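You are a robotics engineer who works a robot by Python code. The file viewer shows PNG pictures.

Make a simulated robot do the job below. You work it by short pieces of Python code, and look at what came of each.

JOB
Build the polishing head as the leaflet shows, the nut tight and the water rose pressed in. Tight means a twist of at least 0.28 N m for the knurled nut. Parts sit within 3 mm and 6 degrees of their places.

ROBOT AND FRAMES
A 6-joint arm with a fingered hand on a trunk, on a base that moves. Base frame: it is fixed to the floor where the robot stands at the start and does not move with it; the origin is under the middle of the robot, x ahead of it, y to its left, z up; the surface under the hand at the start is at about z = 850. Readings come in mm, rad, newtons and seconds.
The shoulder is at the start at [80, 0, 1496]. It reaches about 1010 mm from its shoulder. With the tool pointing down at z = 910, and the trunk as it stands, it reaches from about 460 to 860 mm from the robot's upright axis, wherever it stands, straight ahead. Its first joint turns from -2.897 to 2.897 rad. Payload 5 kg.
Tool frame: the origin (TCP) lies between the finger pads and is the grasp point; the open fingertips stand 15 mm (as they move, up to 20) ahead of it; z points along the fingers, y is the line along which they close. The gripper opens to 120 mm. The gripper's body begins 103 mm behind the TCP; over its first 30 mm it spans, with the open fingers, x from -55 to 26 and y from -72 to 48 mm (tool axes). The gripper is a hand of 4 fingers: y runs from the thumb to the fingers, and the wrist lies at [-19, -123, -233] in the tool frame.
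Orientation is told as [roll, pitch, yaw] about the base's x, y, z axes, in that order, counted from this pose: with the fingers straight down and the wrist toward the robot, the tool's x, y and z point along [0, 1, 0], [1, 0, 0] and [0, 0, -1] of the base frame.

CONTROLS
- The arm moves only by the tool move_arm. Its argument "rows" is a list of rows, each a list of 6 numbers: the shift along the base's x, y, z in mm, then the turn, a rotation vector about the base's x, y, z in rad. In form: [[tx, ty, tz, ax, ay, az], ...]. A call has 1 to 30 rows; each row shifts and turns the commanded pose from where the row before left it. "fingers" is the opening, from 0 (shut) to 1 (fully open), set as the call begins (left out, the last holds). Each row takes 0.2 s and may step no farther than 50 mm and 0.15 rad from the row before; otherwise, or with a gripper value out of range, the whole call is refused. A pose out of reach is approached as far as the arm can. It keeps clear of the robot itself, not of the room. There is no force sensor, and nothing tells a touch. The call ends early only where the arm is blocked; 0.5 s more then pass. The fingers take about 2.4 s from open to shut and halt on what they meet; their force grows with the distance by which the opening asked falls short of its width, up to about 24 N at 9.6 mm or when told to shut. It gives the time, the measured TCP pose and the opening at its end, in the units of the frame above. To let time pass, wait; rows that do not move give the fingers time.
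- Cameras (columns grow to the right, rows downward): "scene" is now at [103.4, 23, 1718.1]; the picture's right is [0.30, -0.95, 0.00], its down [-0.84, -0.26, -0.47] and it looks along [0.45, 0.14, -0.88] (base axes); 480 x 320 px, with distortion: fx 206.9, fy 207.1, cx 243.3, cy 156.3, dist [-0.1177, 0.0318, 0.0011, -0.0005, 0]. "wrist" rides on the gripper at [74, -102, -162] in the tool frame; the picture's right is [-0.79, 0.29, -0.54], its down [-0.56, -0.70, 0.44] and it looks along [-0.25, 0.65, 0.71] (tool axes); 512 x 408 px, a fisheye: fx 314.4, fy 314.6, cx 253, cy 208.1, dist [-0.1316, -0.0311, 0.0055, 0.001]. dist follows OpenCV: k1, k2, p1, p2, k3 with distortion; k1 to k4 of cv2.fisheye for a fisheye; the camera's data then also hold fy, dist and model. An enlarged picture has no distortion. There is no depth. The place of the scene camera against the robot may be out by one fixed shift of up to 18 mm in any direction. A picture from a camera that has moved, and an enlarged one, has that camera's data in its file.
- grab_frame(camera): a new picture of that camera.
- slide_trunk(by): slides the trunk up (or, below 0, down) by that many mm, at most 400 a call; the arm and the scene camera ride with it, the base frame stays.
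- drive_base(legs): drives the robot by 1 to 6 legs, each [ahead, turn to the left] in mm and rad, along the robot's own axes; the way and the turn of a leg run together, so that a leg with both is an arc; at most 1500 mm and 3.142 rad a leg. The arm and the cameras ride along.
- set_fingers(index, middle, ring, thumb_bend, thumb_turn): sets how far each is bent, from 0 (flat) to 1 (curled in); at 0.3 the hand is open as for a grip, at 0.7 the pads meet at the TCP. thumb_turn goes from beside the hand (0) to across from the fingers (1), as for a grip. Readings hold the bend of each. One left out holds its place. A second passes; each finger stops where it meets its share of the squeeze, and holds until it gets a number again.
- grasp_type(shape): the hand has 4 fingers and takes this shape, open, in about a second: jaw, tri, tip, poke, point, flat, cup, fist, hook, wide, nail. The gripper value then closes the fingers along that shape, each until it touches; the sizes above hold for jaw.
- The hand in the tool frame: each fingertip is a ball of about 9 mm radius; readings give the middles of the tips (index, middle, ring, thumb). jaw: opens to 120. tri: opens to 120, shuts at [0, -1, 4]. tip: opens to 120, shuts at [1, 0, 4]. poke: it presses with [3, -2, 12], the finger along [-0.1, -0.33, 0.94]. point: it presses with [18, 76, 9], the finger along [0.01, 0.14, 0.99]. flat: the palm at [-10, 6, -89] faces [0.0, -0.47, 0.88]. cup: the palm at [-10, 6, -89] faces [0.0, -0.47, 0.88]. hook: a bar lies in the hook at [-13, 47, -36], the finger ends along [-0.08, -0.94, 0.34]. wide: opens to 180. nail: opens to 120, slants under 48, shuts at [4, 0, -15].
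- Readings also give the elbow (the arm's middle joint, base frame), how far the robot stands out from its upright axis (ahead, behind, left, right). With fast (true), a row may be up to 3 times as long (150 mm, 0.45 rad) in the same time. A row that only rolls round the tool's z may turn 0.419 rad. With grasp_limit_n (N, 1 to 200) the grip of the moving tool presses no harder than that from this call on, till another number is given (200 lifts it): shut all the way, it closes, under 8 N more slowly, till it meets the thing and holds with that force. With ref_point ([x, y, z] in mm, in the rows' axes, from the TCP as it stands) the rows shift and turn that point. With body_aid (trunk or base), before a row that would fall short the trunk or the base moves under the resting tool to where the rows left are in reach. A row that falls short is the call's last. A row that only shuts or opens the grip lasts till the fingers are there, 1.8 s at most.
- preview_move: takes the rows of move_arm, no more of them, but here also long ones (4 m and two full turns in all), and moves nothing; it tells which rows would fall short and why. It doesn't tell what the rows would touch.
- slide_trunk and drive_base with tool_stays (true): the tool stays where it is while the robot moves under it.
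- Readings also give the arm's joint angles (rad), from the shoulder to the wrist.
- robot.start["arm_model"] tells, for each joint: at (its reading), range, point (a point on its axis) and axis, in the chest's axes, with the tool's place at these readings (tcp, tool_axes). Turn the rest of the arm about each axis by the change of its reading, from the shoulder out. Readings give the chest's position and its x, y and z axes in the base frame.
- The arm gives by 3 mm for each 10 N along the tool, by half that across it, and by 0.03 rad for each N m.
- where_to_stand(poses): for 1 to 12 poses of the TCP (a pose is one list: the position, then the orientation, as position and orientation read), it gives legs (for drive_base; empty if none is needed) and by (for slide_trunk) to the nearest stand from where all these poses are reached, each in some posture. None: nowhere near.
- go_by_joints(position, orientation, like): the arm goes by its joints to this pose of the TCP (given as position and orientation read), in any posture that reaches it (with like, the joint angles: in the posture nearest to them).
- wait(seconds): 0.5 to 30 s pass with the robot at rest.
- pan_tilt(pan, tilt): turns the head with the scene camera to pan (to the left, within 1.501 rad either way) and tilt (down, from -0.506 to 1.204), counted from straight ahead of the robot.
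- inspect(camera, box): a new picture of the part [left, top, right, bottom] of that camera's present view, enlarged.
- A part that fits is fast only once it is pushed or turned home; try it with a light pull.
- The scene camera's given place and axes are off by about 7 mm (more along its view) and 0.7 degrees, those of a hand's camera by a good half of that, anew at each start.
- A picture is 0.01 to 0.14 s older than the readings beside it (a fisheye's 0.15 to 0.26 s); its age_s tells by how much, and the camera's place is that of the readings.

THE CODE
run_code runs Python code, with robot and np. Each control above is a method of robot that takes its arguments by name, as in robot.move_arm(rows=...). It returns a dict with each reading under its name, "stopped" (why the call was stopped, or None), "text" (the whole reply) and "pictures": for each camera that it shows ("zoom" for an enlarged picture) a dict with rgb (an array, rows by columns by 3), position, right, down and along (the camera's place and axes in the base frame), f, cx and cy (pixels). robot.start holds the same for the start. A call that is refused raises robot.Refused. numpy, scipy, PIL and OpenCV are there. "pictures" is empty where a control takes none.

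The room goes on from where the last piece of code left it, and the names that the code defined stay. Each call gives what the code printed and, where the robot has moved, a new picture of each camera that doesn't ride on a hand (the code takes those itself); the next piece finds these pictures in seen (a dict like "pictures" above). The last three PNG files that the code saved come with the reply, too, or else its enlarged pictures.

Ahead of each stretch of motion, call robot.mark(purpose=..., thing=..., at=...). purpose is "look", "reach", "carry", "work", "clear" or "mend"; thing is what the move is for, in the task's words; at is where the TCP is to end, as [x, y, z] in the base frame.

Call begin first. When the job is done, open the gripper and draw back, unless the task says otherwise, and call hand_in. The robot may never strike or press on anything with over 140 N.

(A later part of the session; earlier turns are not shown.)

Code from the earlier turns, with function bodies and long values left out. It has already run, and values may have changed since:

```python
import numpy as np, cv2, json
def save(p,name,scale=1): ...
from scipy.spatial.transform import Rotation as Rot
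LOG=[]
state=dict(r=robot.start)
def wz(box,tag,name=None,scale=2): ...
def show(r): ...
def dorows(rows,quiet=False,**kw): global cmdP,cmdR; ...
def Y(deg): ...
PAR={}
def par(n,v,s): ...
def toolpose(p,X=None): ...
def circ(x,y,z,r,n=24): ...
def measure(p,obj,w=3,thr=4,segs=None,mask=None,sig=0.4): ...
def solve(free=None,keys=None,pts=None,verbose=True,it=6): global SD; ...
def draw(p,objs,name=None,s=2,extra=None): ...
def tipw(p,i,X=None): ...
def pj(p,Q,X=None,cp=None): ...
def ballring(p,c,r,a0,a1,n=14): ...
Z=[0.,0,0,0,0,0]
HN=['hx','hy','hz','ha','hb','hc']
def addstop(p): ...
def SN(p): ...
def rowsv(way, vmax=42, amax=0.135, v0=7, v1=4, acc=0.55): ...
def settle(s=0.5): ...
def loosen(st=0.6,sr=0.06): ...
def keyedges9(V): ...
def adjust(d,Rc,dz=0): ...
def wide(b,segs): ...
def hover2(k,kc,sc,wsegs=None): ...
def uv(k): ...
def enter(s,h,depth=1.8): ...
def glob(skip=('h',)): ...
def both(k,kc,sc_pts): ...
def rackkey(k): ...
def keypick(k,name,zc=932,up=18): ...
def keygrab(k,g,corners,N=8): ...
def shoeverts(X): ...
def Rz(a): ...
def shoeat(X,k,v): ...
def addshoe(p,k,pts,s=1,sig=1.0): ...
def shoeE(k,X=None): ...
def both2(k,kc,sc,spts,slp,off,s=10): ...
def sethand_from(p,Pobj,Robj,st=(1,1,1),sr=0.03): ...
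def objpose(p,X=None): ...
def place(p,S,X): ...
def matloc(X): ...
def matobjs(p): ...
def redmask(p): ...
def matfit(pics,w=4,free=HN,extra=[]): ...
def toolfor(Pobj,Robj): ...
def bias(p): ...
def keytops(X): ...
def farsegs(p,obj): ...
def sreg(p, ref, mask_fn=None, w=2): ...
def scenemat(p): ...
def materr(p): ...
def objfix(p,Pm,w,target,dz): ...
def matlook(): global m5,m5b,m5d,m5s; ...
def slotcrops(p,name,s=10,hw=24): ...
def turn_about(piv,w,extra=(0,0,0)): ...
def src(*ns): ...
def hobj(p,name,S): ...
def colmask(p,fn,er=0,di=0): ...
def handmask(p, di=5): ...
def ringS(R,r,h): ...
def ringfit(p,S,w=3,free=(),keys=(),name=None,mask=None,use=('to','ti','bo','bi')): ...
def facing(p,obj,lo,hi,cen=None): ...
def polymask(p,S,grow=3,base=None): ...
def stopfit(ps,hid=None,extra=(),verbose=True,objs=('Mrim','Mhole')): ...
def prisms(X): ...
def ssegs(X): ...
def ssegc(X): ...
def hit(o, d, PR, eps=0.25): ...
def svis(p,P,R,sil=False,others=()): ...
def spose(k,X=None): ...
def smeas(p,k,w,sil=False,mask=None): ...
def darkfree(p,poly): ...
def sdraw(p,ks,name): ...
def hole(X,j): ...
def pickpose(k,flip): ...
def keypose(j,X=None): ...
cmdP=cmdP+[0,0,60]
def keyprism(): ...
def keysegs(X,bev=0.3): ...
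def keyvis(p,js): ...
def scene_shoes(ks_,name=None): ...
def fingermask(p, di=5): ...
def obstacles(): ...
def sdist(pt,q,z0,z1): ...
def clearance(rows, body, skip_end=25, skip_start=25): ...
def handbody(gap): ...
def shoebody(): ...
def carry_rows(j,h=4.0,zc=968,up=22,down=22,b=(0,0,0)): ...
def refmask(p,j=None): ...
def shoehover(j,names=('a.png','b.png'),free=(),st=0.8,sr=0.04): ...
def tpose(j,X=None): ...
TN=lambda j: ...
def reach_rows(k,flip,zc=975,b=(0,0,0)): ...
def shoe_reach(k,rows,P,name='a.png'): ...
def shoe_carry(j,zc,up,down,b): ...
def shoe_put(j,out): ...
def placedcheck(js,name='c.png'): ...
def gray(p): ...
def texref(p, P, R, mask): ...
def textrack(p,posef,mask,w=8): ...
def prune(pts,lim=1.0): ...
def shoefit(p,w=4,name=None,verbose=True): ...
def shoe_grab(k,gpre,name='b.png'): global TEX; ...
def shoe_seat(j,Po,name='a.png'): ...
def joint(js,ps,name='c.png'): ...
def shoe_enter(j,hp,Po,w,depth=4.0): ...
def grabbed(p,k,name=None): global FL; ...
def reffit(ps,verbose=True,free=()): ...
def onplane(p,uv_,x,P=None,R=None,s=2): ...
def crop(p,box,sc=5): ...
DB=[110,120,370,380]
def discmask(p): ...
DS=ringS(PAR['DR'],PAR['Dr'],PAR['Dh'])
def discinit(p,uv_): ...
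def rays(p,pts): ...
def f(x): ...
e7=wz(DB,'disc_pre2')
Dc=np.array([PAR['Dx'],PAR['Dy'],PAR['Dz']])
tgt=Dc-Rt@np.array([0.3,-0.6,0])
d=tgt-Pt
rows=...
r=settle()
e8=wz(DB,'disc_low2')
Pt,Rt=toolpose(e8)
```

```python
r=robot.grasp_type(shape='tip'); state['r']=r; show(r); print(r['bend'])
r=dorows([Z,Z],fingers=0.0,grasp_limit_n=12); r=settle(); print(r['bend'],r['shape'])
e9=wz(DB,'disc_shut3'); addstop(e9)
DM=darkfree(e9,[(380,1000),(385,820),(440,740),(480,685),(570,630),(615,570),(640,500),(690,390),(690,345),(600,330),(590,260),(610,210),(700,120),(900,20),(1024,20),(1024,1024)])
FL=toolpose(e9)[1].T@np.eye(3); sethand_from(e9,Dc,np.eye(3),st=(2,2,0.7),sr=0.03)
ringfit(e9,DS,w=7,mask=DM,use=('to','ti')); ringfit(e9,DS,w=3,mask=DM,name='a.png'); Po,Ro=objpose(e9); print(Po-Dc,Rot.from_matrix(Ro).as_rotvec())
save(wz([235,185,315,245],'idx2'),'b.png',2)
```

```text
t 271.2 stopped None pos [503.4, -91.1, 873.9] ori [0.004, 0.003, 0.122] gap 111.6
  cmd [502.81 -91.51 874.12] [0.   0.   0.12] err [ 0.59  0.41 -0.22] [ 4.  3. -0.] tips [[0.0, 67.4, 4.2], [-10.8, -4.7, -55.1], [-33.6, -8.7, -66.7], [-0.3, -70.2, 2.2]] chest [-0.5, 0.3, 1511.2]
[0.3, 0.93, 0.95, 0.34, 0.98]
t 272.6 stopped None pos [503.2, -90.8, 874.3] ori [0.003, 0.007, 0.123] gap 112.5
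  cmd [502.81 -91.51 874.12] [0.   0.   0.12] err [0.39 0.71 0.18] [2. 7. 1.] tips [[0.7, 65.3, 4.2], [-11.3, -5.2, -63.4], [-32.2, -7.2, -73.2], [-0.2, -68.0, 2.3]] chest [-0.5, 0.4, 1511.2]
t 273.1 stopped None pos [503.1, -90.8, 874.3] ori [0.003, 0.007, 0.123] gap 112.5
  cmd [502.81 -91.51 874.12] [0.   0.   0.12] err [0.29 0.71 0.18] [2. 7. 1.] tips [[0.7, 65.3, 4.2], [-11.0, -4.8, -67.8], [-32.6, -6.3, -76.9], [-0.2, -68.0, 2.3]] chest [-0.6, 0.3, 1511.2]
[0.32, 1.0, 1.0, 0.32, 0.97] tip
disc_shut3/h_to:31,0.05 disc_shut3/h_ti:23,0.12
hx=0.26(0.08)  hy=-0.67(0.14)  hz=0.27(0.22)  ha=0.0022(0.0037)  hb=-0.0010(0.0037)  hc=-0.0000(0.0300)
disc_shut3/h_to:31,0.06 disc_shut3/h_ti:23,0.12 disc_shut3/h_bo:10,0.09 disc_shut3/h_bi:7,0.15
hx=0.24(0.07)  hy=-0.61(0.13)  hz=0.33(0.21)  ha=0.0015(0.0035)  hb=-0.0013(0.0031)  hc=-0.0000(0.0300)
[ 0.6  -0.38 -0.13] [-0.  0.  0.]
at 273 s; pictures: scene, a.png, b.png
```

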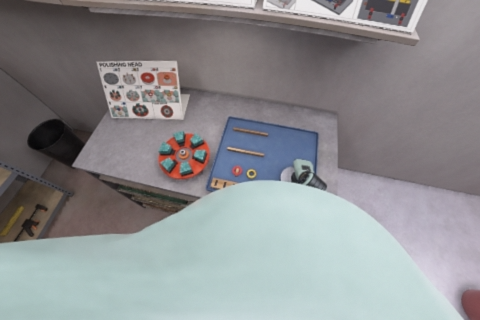

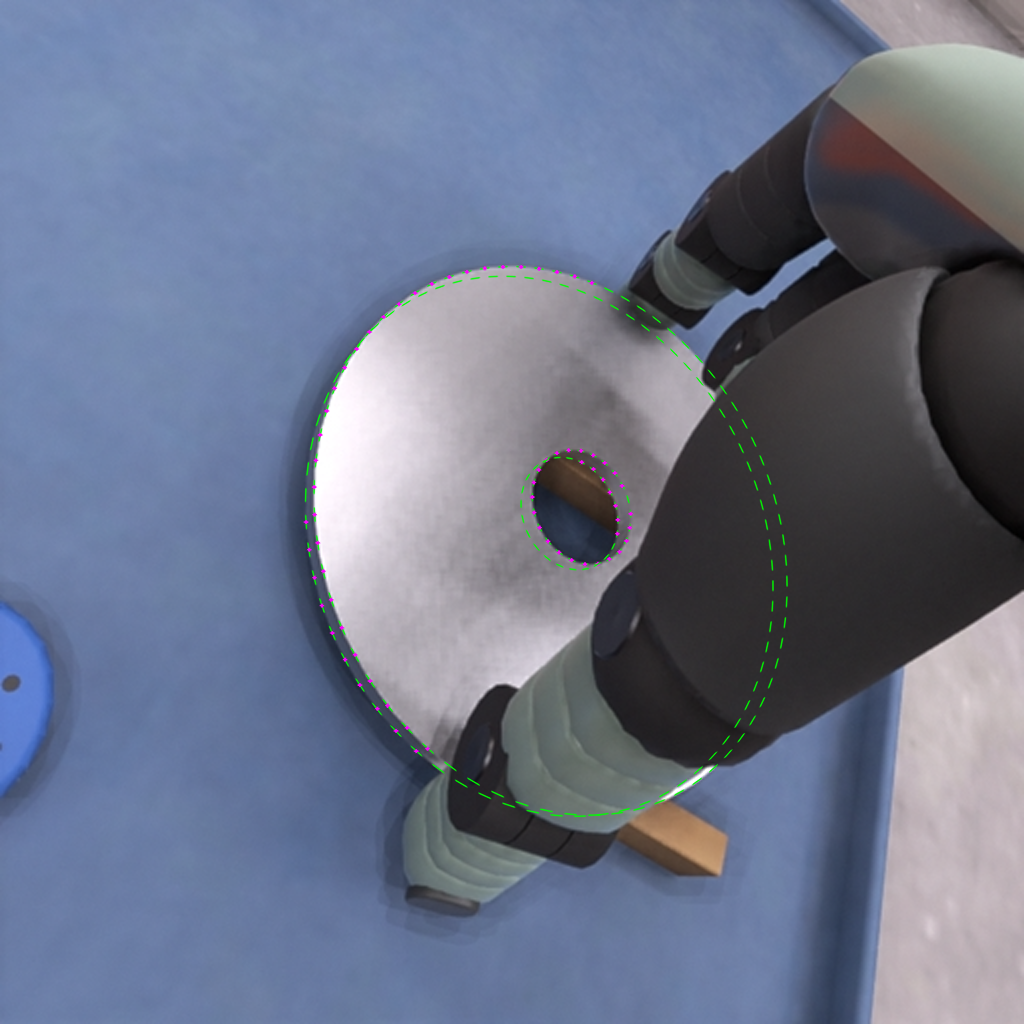

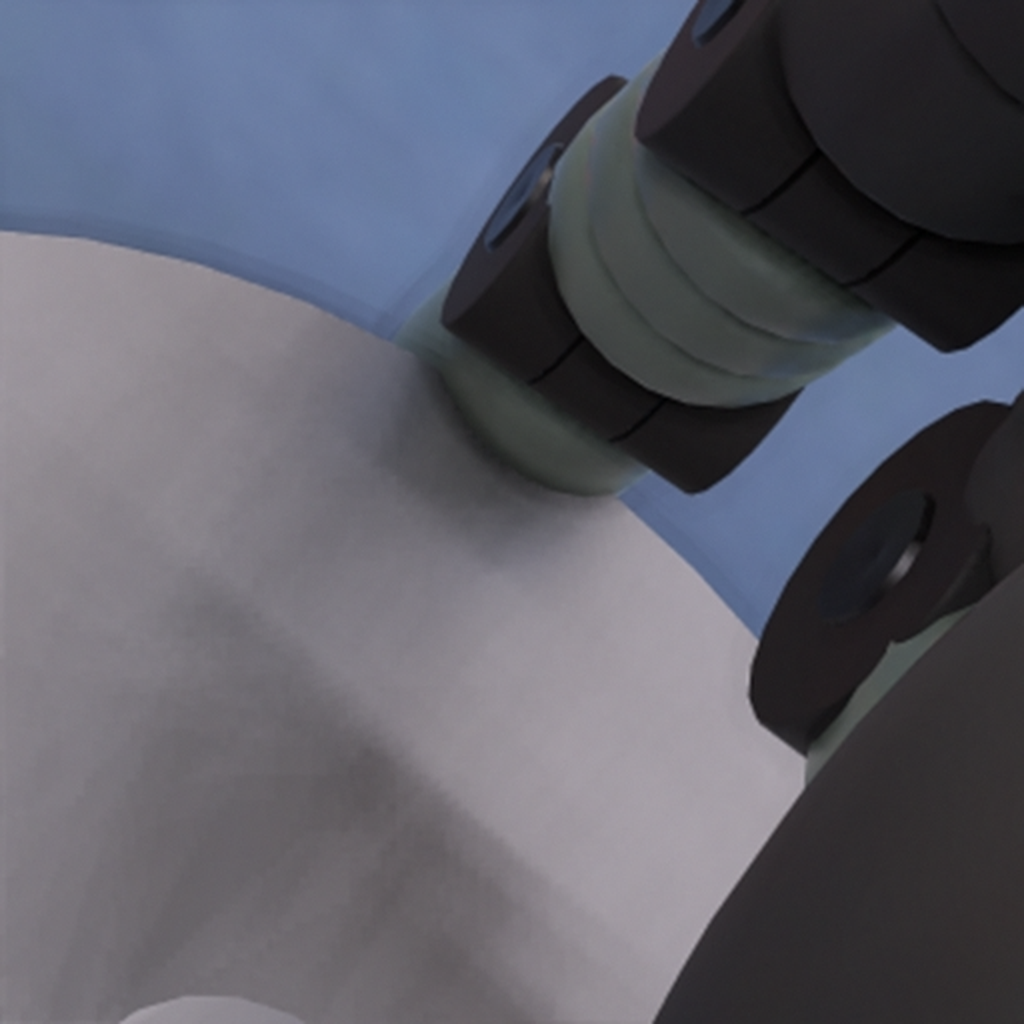

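```python
ix=LOG[-1]; Pt,Rt=toolpose(e9)
for xo in (9,10,11,12): print(xo,'index DIP',np.round(onplane(ix,(522,195),1.5+xo,Pt,Rt),1),'thumb IP',np.round(onplane(e9,(477,750),xo,Pt,Rt),1))
robot.mark(purpose='carry',thing='clamp disc',at=[460.0,426.0,898.0])
h0=np.array([PAR[n] for n in HN])
dorows([[0,0,1.5,0,0,0],[0,0,2,0,0,0],[0,0,2,0,0,0]],quiet=True); r=settle(); print(r['bend'])
e10=wz(DB,'disc_lift2'); addstop(e10); loosen(3,0.15); ringfit(e10,DS,w=8,mask=DM,use=('to','ti')); loosen(2,0.1); ringfit(e10,DS,w=3,mask=DM,name='a.png'); Po,Ro=objpose(e10); print(Po-Dc,Rot.from_matrix(Ro).as_rotvec(),np.array([PAR[n] for n in HN])-h0)
```

```text
9 index DIP [10.5 64.  -9.9] thumb IP [  9.  -58.4 -11.7]
10 index DIP [ 11.5  61.4 -12.3] thumb IP [ 10. -59. -14.]
11 index DIP [ 12.5  58.8 -14.7] thumb IP [ 11.  -59.7 -16.3]
12 index DIP [ 13.5  56.1 -17.2] thumb IP [ 12.  -60.3 -18.7]
t 274.7 stopped None pos [502.0, -89.2, 879.1] ori [0.004, 0.002, 0.123] gap 111.2
  cmd [502.81 -91.51 879.62] [0.   0.   0.12] err [-0.81  2.31 -0.52] [4. 2. 1.] tips [[0.4, 63.5, 4.5], [-11.3, -3.4, -69.1], [-32.9, -4.6, -78.6], [-0.1, -66.2, 3.0]] chest [-0.3, 0.2, 1511.2]
[0.33, 1.0, 1.0, 0.32, 0.98]
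disc_lift2/h_to:33,1.26 disc_lift2/h_ti:24,0.12
hx=0.24(0.65)  hy=-1.22(0.90)  hz=3.38(1.45)  ha=0.0051(0.0046)  hb=-0.0013(0.0048)  hc=-0.0741(0.1195)
disc_lift2/h_to:32,0.08 disc_lift2/h_ti:23,0.07 disc_lift2/h_bo:11,0.11 disc_lift2/h_bi:8,0.08
hx=-0.33(0.07)  hy=-0.39(0.13)  hz=4.66(0.22)  ha=0.0030(0.0034)  hb=-0.0020(0.0032)  hc=-0.0746(0.1000)
[0.32 0.55 0.44] [-0.   -0.    0.07] [-0.57  0.22  4.34  0.   -0.   -0.07]
at 275 s; pictures: scene, a.png
```

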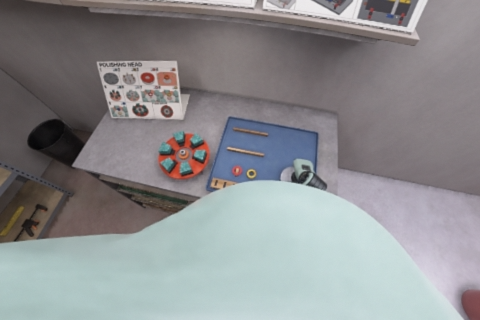

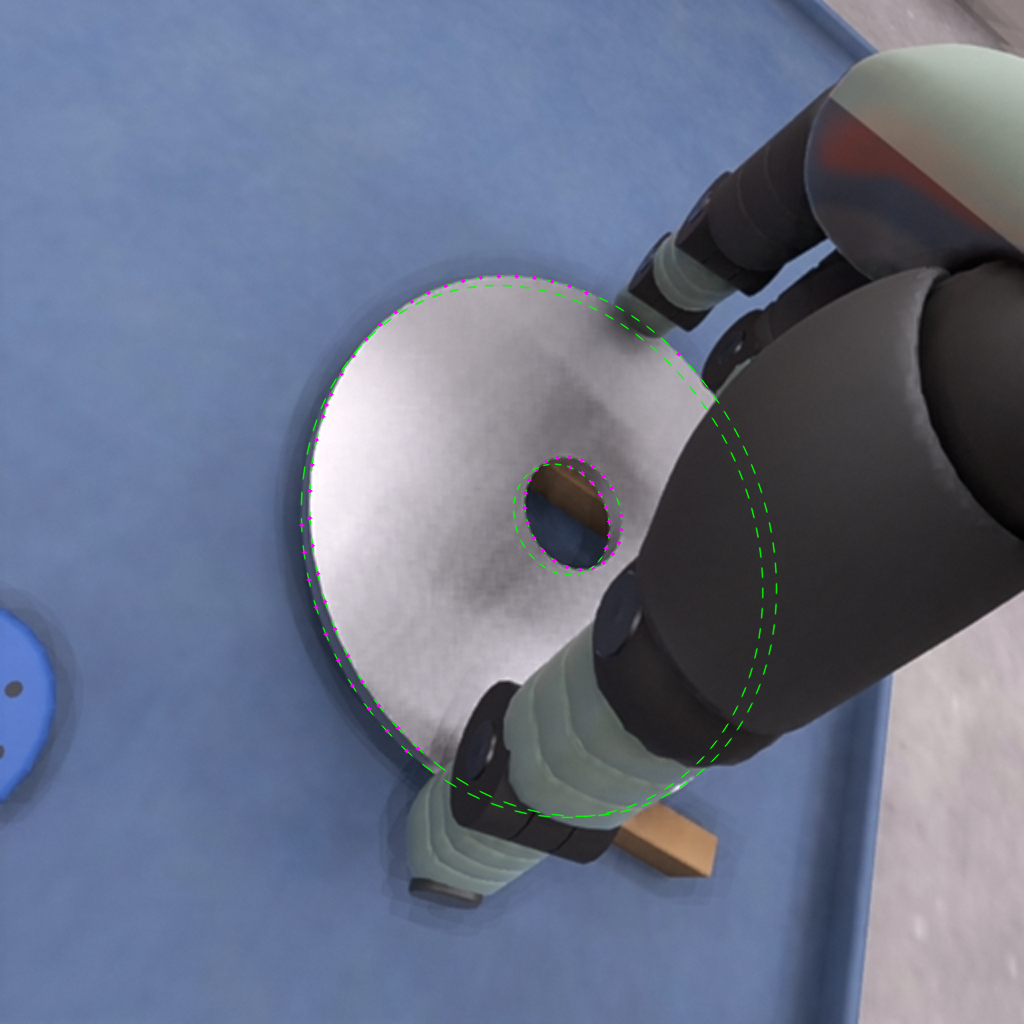

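```python
Dc=np.array([Po[0],Po[1],PAR['Dz']]); par('Dx',Dc[0],2); par('Dy',Dc[1],2)
Pt,Rt=toolpose(e10); Rg=Y(5.25)
tgt=Dc-Rg@np.array([0.4,35.8,0]); b=cmdP-Pt
robot.mark(purpose='mend',thing='clamp disc',at=[float(tgt[0]),float(tgt[1]),876.5])
dorows([Z,[0,0,1,0,0,0],[0,0,4,0,0,0],[0,0,7,0,0,0],[0,0,5,0,0,0]],quiet=True,fingers=1.0)
way=[(np.r_[(tgt+b)[:2],896.],Rg)]
dorows(rowsv(way,vmax=6,v0=3,v1=3),quiet=True,fingers=0.425); r=settle(); print(r['bend'])
RB=[130,120,330,320]
e11=wz([110,90,370,350],'disc_pre3'); addstop(e11)
draw(e11,['Dto','Dti',ballring(e11,tipw(e11,0),9,0,360,24),ballring(e11,tipw(e11,3),9,0,360,24)],'a.png',2)
e11z=wz([210,190,300,280],'disc_pre3z'); draw(e11z,['Dti',ballring(e11,tipw(e11,0),9,0,360,24)],'b.png',2)
```

```text
t 279.3 stopped None pos [466.9, -92.6, 895.0] ori [0.002, 0.0, 0.094] gap 50.6
  cmd [466.84 -95.54 896.  ] [0.   0.   0.09] err [ 0.06  2.94 -1.  ] [2. 0. 2.] tips [[-0.1, 33.8, 4.8], [-11.3, -4.0, -55.6], [-32.1, -8.4, -64.9], [-0.8, -35.4, 4.6]] chest [-0.6, 0.3, 1511.2]
[0.52, 0.93, 0.95, 0.53, 1.0]
at 279 s; pictures: scene, a.png, b.png
```

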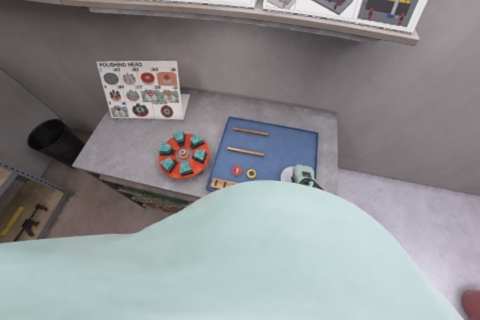

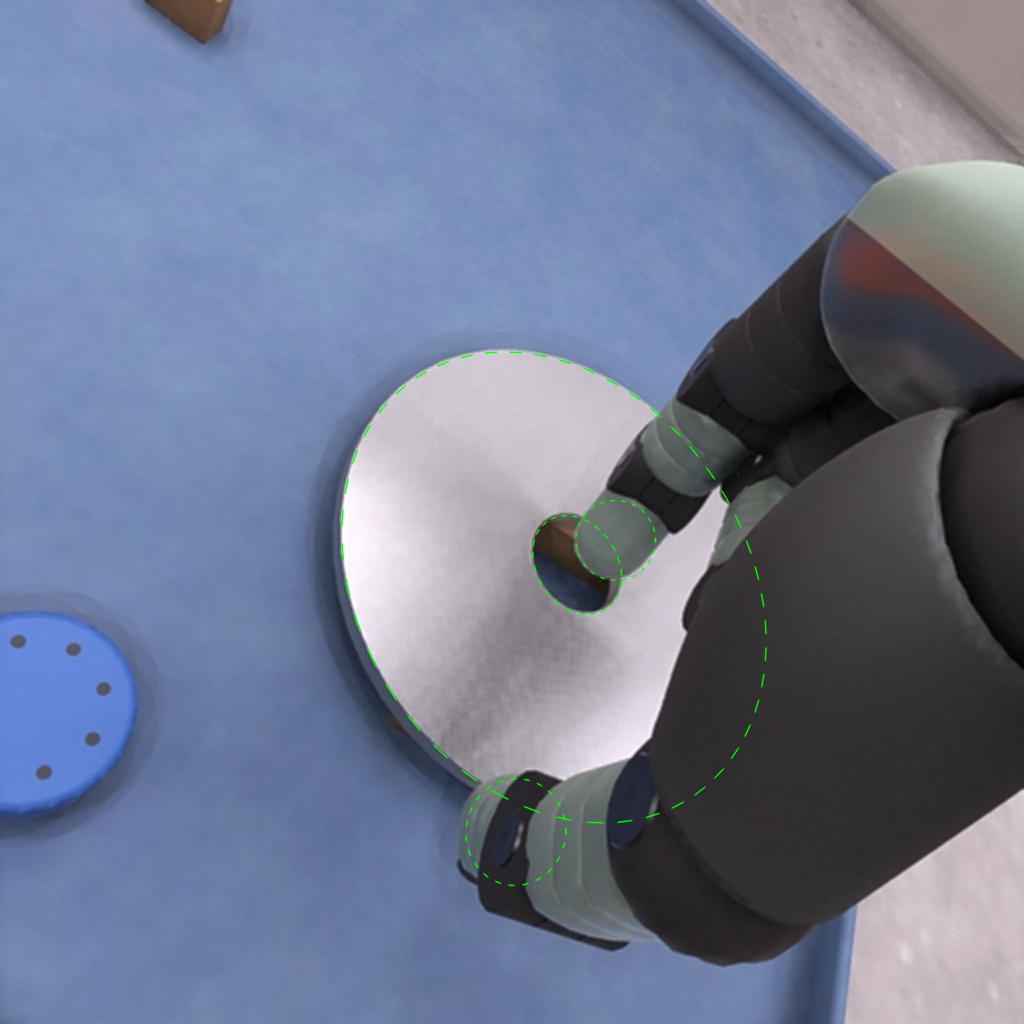

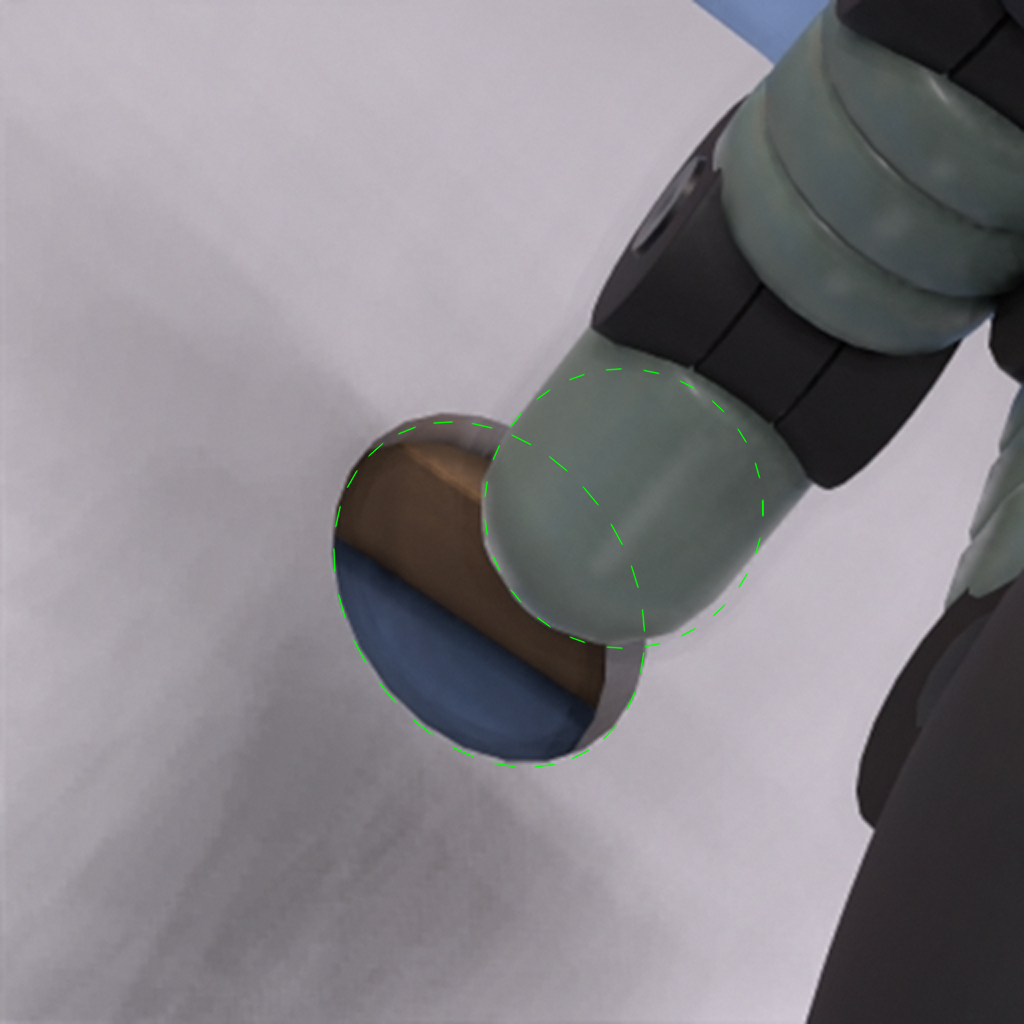

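```python
WB=[110,90,370,350]
DM=darkfree(e11,[(445,880),(455,790),(520,755),(640,740),(670,620),(700,560),(660,560),(620,592),(565,560),(570,500),(640,410),(700,330),(850,180),(1024,140),(1024,1024),(620,970)])
for w in (4,2):
    measure(e11,'Dto',w=w,mask=DM,segs=facing(e11,'Dto',-1,0.3)); measure(e11,'Dti',w=w,mask=DM); solve(['Dx','Dy']+SN(e11)[2:3],[(e11['i'],'Dto'),(e11['i'],'Dti')],[],verbose=w<3)
Dc=np.array([PAR['Dx'],PAR['Dy'],PAR['Dz']]); Pt,Rt=toolpose(e11); IB=np.array([0.1,34.0,4.8])
want=Dc+Rt@np.array([0,-1.9,0]); want[2]=Dc[2]-2.4; d=want-(Pt+Rt@IB); print(Dc,d)
rows=[[d[0]*0.5,d[1]*0.5,-2,0,0,0],[d[0]*0.5,d[1]*0.5,-3,0,0,0]]+[[0,0,(d[2]+5)*f,0,0,0] for f in (0.3,0.3,0.25,0.15)]
dorows([[float(v) for v in w] for w in rows],quiet=True); r=settle()
e12=wz(WB,'disc_in'); e12z=wz([210,190,300,280],'disc_inz'); addstop(e12)
for w in (4,2):
    measure(e12,'Dto',w=w,mask=DM,segs=facing(e12,'Dto',-1,0.3)); measure(e12,'Dti',w=w,mask=DM); solve(SN(e12),[(e12['i'],'Dto'),(e12['i'],'Dti')],[],verbose=w<3)
Pt,Rt=toolpose(e12); print('disc in tool',Rt.T@(Dc-Pt)); draw(e12,['Dto','Dti'],'a.png',2); draw(e12z,['Dti'],'b.png',2)
```

```text
disc_pre3/Dto:14,0.06 disc_pre3/Dti:16,0.07
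[502.14 -89.5  874.06] [ -0.57  -0.15 -19.09]
t 281.2 stopped None pos [466.5, -93.8, 877.4] ori [0.002, 0.0, 0.094] gap 50.6
  cmd [466.27 -95.7  876.91] [0.   0.   0.09] err [0.23 1.9  0.49] [2. 0. 2.] tips [[-0.1, 33.8, 4.8], [-11.3, -4.0, -55.6], [-32.1, -8.4, -64.9], [-0.8, -35.4, 4.6]] chest [-0.6, 0.2, 1511.2]
disc_in/Dto:14,0.05 disc_in/Dti:1,1.05
disc in tool [ 0.51 36.11  2.98]
at 281 s; pictures: scene, a.png, b.png
```

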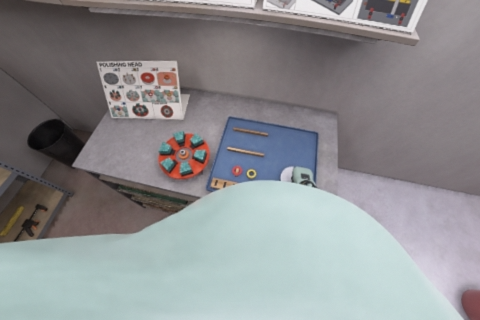

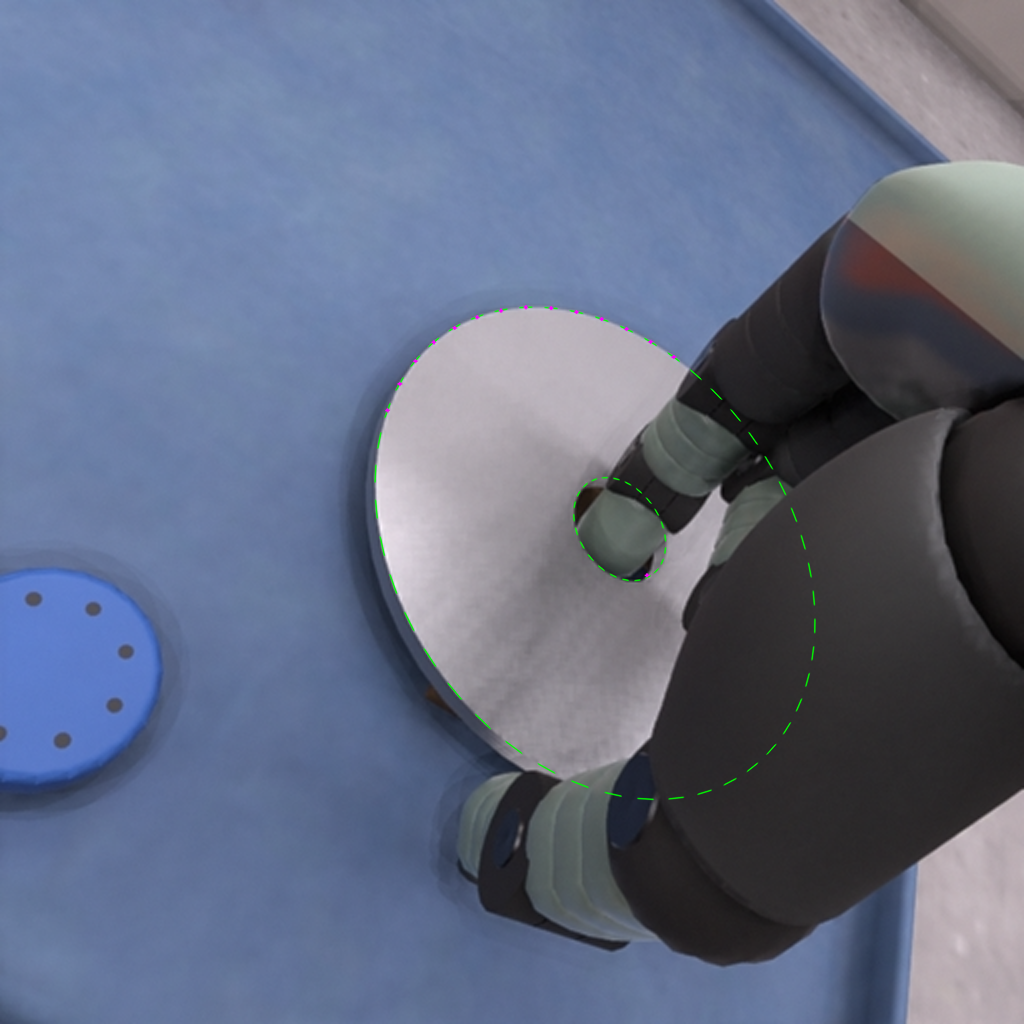

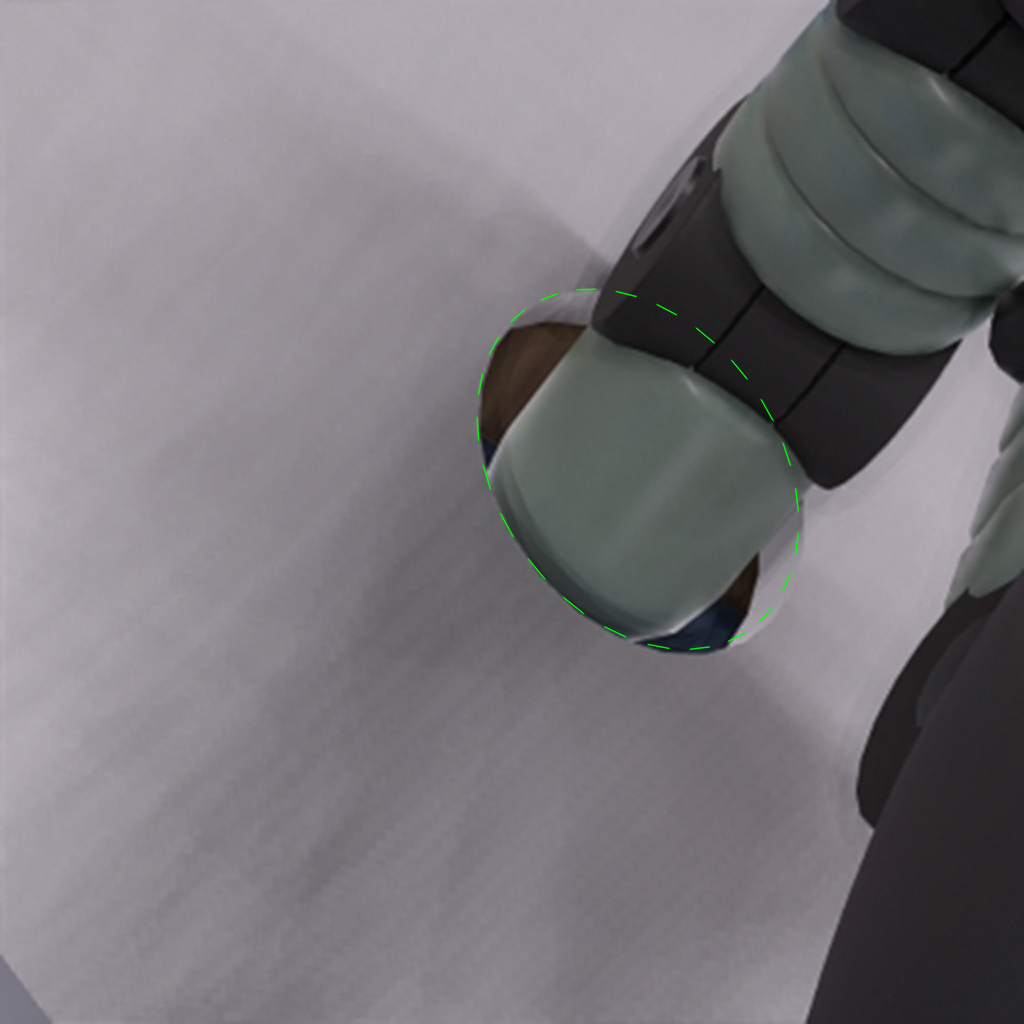

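```python
dorows([[0,0,-1.1,0,0,0]],quiet=True)
r=dorows([Z,Z],fingers=0.0,grasp_limit_n=14); r=settle(); print(r['bend'])
e13=wz(WB,'disc_shut4'); addstop(e13)
DM=darkfree(e13,[(445,880),(455,770),(520,735),(640,720),(670,620),(700,560),(670,560),(640,590),(590,590),(568,545),(595,490),(640,410),(700,330),(850,180),(1024,140),(1024,1024),(620,970)])
FL=toolpose(e13)[1].T@np.eye(3); sethand_from(e13,Dc,np.eye(3),st=(2,2,0.7),sr=0.03)
def discfit(p,w=7,name='a.png'):
    ringfit(p,DS,w=w,mask=DM,use=('to','ti')); loosen(2,0.1); ringfit(p,DS,w=3,mask=DM,name=name,use=('to','ti','bo')); Po,Ro=objpose(p); return Po,Ro
Po,Ro=discfit(e13,name='b.png'); print(Po-Dc,Ro[:,2])
robot.mark(purpose='carry',thing='clamp disc',at=[424.0,423.0,927.0])
h0=np.array([PAR[n] for n in HN])
dorows([[0,0,1.5,0,0,0],[0,0,2,0,0,0],[0,0,2.5,0,0,0]],quiet=True); r=settle()
e14=wz(WB,'disc_lift3'); addstop(e14); loosen(3,0.15); Po,Ro=discfit(e14,8); print(Po-Dc,Ro[:,2],np.array([PAR[n] for n in HN])-h0)
```

```text
t 283.3 stopped None pos [466.9, -93.4, 874.5] ori [0.002, 0.0, 0.095] gap 39.1
  cmd [466.27 -95.7  875.81] [0.   0.   0.09] err [ 0.63  2.3  -1.31] [2. 0. 3.] tips [[0.3, 29.4, 4.0], [-11.3, -3.8, -64.3], [-33.0, -8.5, -73.4], [-0.9, -29.9, 2.9]] chest [-0.5, 0.3, 1511.2]
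t 283.8 stopped None pos [467.0, -93.7, 874.6] ori [0.002, 0.0, 0.094] gap 38.3
  cmd [466.27 -95.7  875.81] [0.   0.   0.09] err [ 0.73  2.   -1.21] [2. 0. 2.] tips [[0.3, 29.4, 4.0], [-11.3, -3.3, -67.8], [-33.0, -5.5, -75.7], [-0.9, -29.9, 2.9]] chest [-0.5, 0.3, 1511.2]
[0.56, 1.0, 1.0, 0.57, 1.0]
disc_shut4/h_to:34,0.07 disc_shut4/h_ti:5,0.07
hx=0.62(0.08)  hy=36.07(0.30)  hz=0.96(0.36)  ha=0.0004(0.0030)  hb=-0.0029(0.0050)  hc=-0.0000(0.0300)
disc_shut4/h_to:34,0.08 disc_shut4/h_ti:5,0.06 disc_shut4/h_bo:13,0.07
hx=0.62(0.08)  hy=36.02(0.30)  hz=0.90(0.40)  ha=0.0005(0.0032)  hb=-0.0027(0.0044)  hc=-0.0003(0.1000)
[ 0.32 -0.31  0.37] [0. 0. 1.]
t 285.3 stopped None pos [466.4, -94.8, 880.0] ori [0.003, 0.005, 0.094] gap 38.2
  cmd [466.27 -95.7  881.81] [0.   0.   0.09] err [ 0.13  0.9  -1.81] [3. 5. 2.] tips [[0.3, 29.4, 4.0], [-10.8, -2.3, -69.1], [-33.3, -5.1, -78.1], [0.2, -28.3, 3.1]] chest [-0.2, 0.1, 1511.2]
disc_lift3/h_to:35,0.13 disc_lift3/h_ti:5,0.10
hx=0.64(0.40)  hy=36.46(0.78)  hz=3.14(0.96)  ha=0.0440(0.0033)  hb=-0.0070(0.0058)  hc=0.0387(0.1374)
disc_lift3/h_to:35,0.08 disc_lift3/h_ti:5,0.19 disc_lift3/h_bo:14,0.07
hx=0.55(0.08)  hy=36.59(0.29)  hz=3.34(0.39)  ha=0.0434(0.0030)  hb=-0.0057(0.0046)  hc=0.0386(0.1000)
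[ 0.74 -0.97  2.89] [0.05 0.01 1.  ] [-0.06  0.57  2.44  0.04 -0.    0.04]
at 285 s; pictures: scene, b.png, a.png
```

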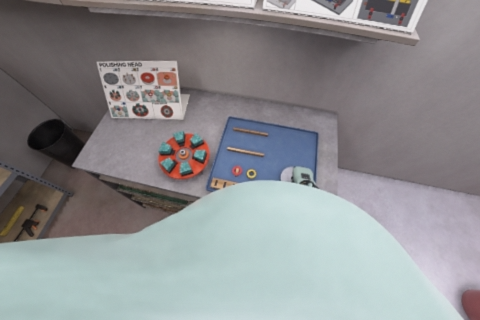

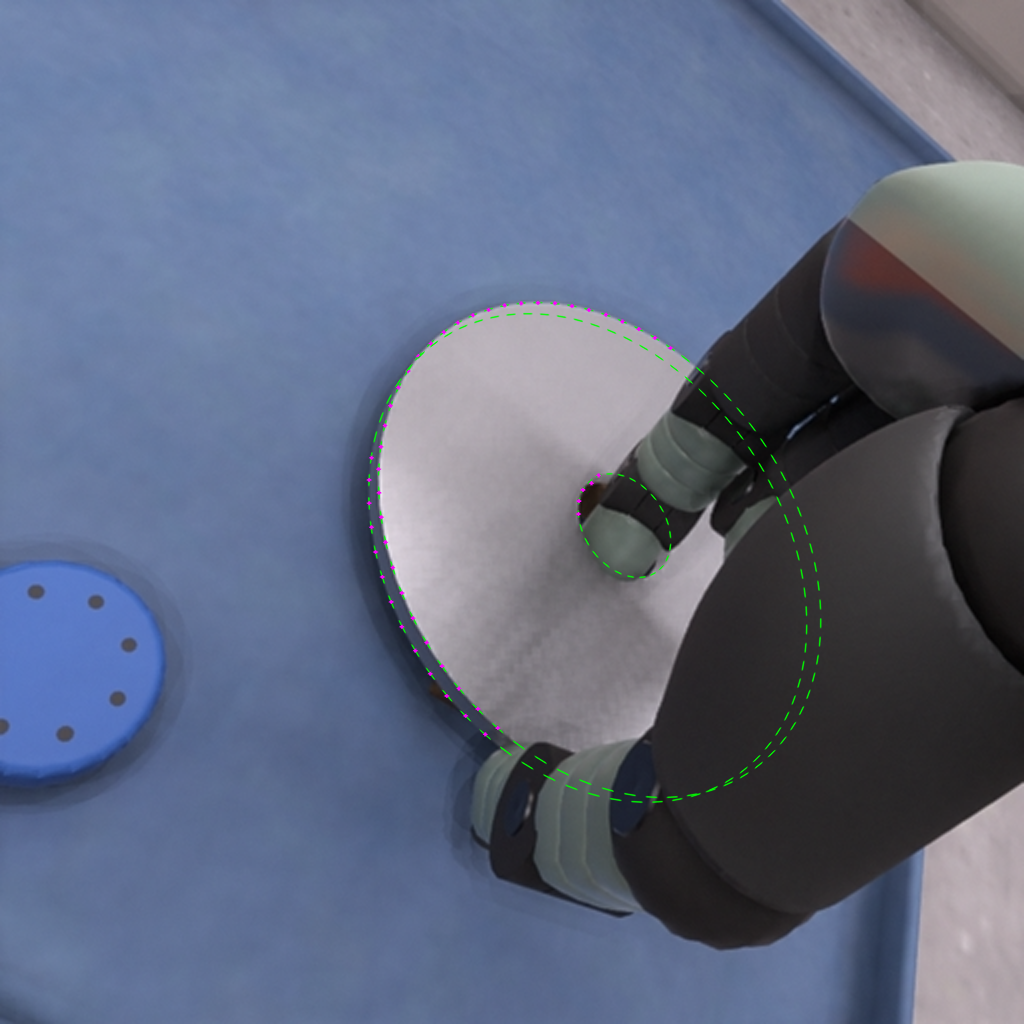

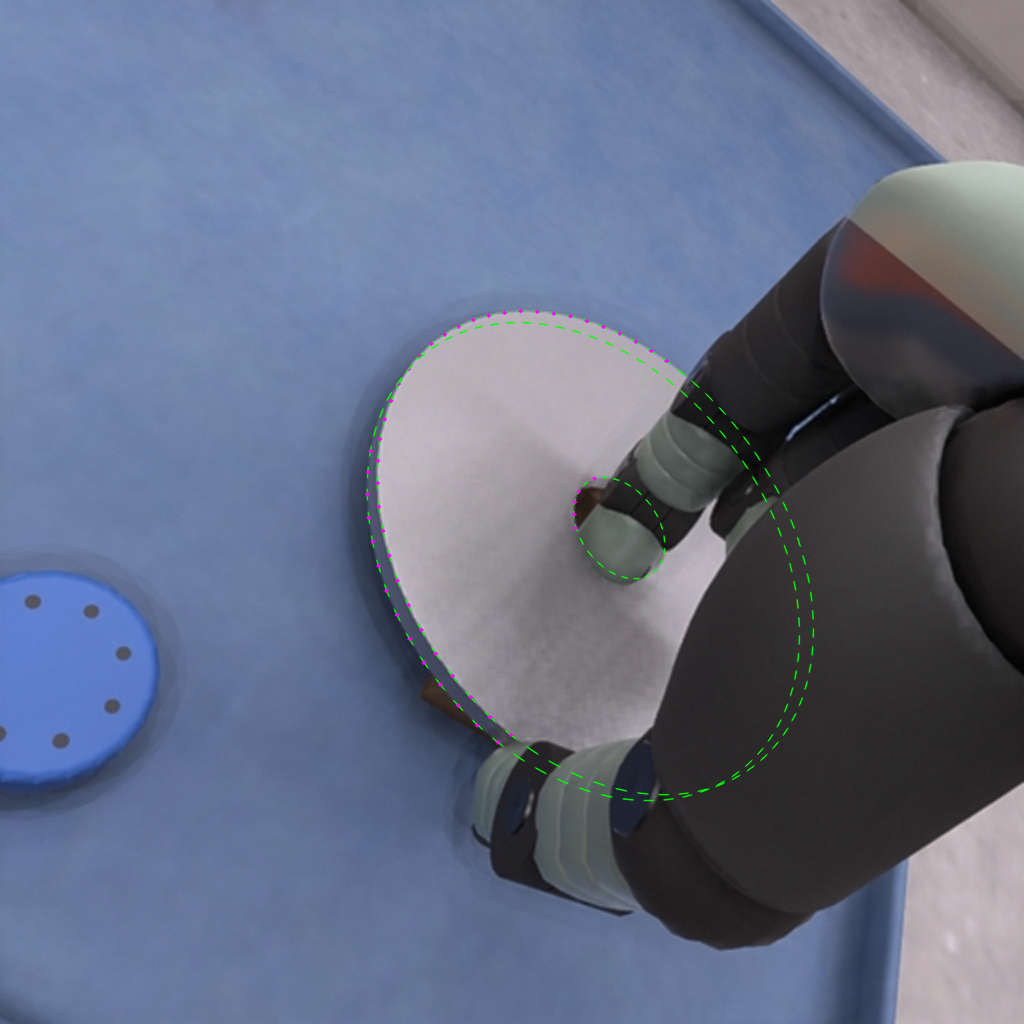

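```python
h1=np.array([PAR[n] for n in HN])
r=settle(1.0)
e15=wz(WB,'disc_lift4'); addstop(e15); loosen(2,0.1); Po,Ro=discfit(e15,5); print(Po-Dc,Ro[:,2],np.array([PAR[n] for n in HN])-h1)
z1=wz([215,205,295,285],'hole'); save(z1,'b.png',2)
# true rise of the hand from the rose's holes
def roseholes(p):
    out=[]; g_=cv2.GaussianBlur(p['rgb'][...,2].astype(np.float32),(0,0),1.2)
    for j in range(8):
        q=pj(p,hole(PAR,j))[0]
        if not(9<q[0]<500 and 9<q[1]<500): continue
        x0,y0=int(round(q[0])),int(round(q[1])); W=g_[y0-8:y0+9,x0-8:x0+9]; ww=np.clip(np.median(W)-W-25,0,None)
        if ww.sum()>50: yy,xx=np.mgrid[-8:9,-8:9]; out.append((p,lambda X,j=j:hole(X,j),np.array([x0+(ww*xx).sum()/ww.sum(),y0+(ww*yy).sum()/ww.sum()]),0.3))
    return out
for p in (e12,e13,e14,e15):
    pts=roseholes(p); print(p['tag'],len(pts),np.round(np.mean([t[2]-pj(p,t[1](PAR))[0] for t in pts],0),2),toolpose(p)[0])
```

```text
t 286.3 stopped None pos [466.5, -94.8, 880.0] ori [0.003, 0.005, 0.094] gap 38.2
  cmd [466.27 -95.7  881.81] [0.   0.   0.09] err [ 0.23  0.9  -1.81] [3. 5. 2.] tips [[0.3, 29.4, 4.0], [-10.8, -2.3, -69.1], [-33.3, -5.1, -78.1], [0.2, -28.3, 3.1]] chest [-0.1, 0.1, 1511.2]
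disc_lift4/h_to:35,0.06 disc_lift4/h_ti:5,0.05
hx=0.57(0.09)  hy=36.58(0.33)  hz=3.29(0.41)  ha=0.0441(0.0031)  hb=-0.0085(0.0051)  hc=0.0385(0.0999)
disc_lift4/h_to:35,0.06 disc_lift4/h_ti:5,0.01 disc_lift4/h_bo:14,0.07
hx=0.56(0.08)  hy=36.55(0.29)  hz=3.30(0.38)  ha=0.0438(0.0030)  hb=-0.0075(0.0045)  hc=0.0385(0.1000)
[ 0.82 -0.97  2.93] [0.05 0.01 1.  ] [ 0.01 -0.03 -0.03  0.   -0.   -0.  ]
disc_in 5 [-2.46 -1.21] [466.23 -93.42 876.99]
disc_shut4 5 [ 0.   -3.21] [466.65 -93.83 875.29]
disc_lift3 5 [ 2.64 -2.31] [466.53 -94.52 880.47]
disc_lift4 5 [ 2.33 -2.33] [466.64 -94.53 880.48]
at 286 s; pictures: scene, a.png, b.png
```

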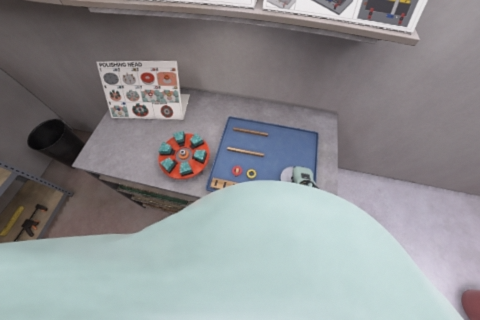

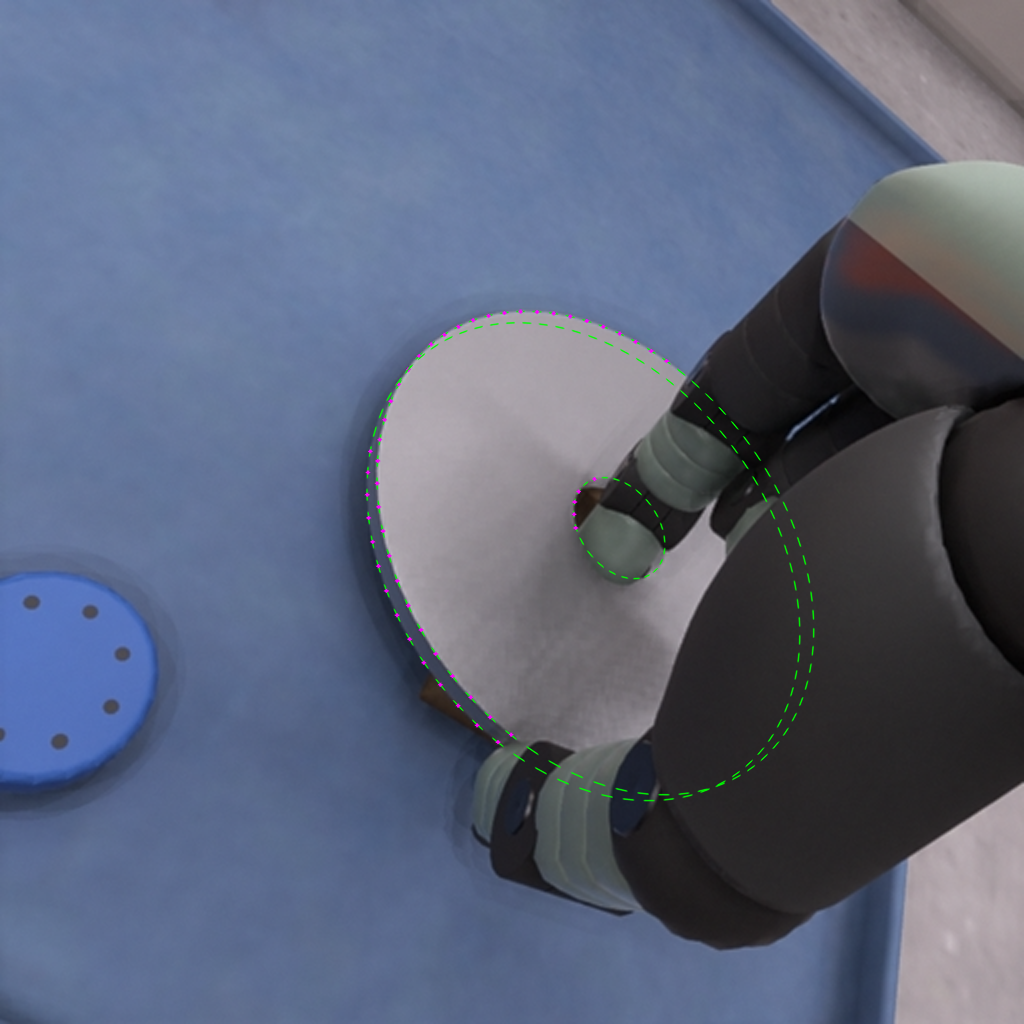

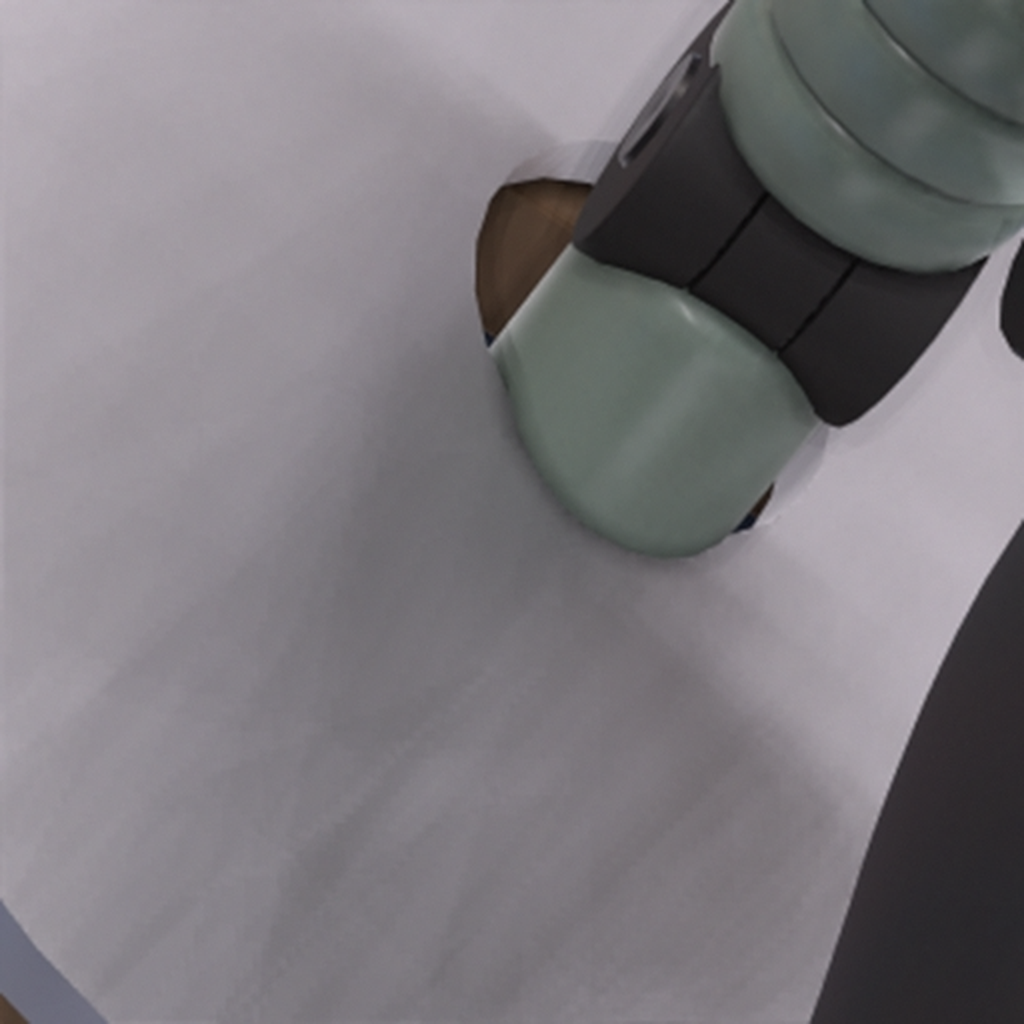

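```python
h1=np.array([PAR[n] for n in HN])
dorows([[0,0,2,0,0,0],[0,0,2,0,0,0],[0,0,2,0,0,0]],quiet=True); r=settle()
e16=wz(WB,'disc_lift5'); addstop(e16); loosen(3,0.15); Po,Ro=discfit(e16,8); print(Po-Dc,Ro[:,2],np.array([PAR[n] for n in HN])-h1)
z1=wz([215,205,295,285],'hole'); save(z1,'b.png',2)
```

```text
t 287.7 stopped None pos [465.4, -94.5, 887.3] ori [0.003, 0.005, 0.094] gap 38.2
  cmd [466.27 -95.7  887.81] [0.   0.   0.09] err [-0.87  1.2  -0.51] [3. 5. 2.] tips [[0.3, 29.4, 4.0], [-10.8, -2.3, -69.1], [-33.3, -5.1, -78.1], [0.2, -28.3, 3.1]] chest [-0.2, 0.1, 1511.2]
disc_lift5/h_to:35,0.07 disc_lift5/h_ti:5,0.14
hx=0.57(0.10)  hy=36.52(0.35)  hz=3.32(0.43)  ha=0.0456(0.0032)  hb=-0.0075(0.0058)  hc=0.0389(0.1499)
disc_lift5/h_to:35,0.05 disc_lift5/h_ti:5,0.14 disc_lift5/h_bo:14,0.08
hx=0.55(0.08)  hy=36.55(0.30)  hz=3.36(0.39)  ha=0.0452(0.0030)  hb=-0.0074(0.0046)  hc=0.0393(0.1000)
[-0.66 -0.86  9.66] [0.05 0.01 1.  ] [-0.01 -0.    0.06  0.    0.    0.  ]
at 288 s; pictures: scene, a.png, b.png
```

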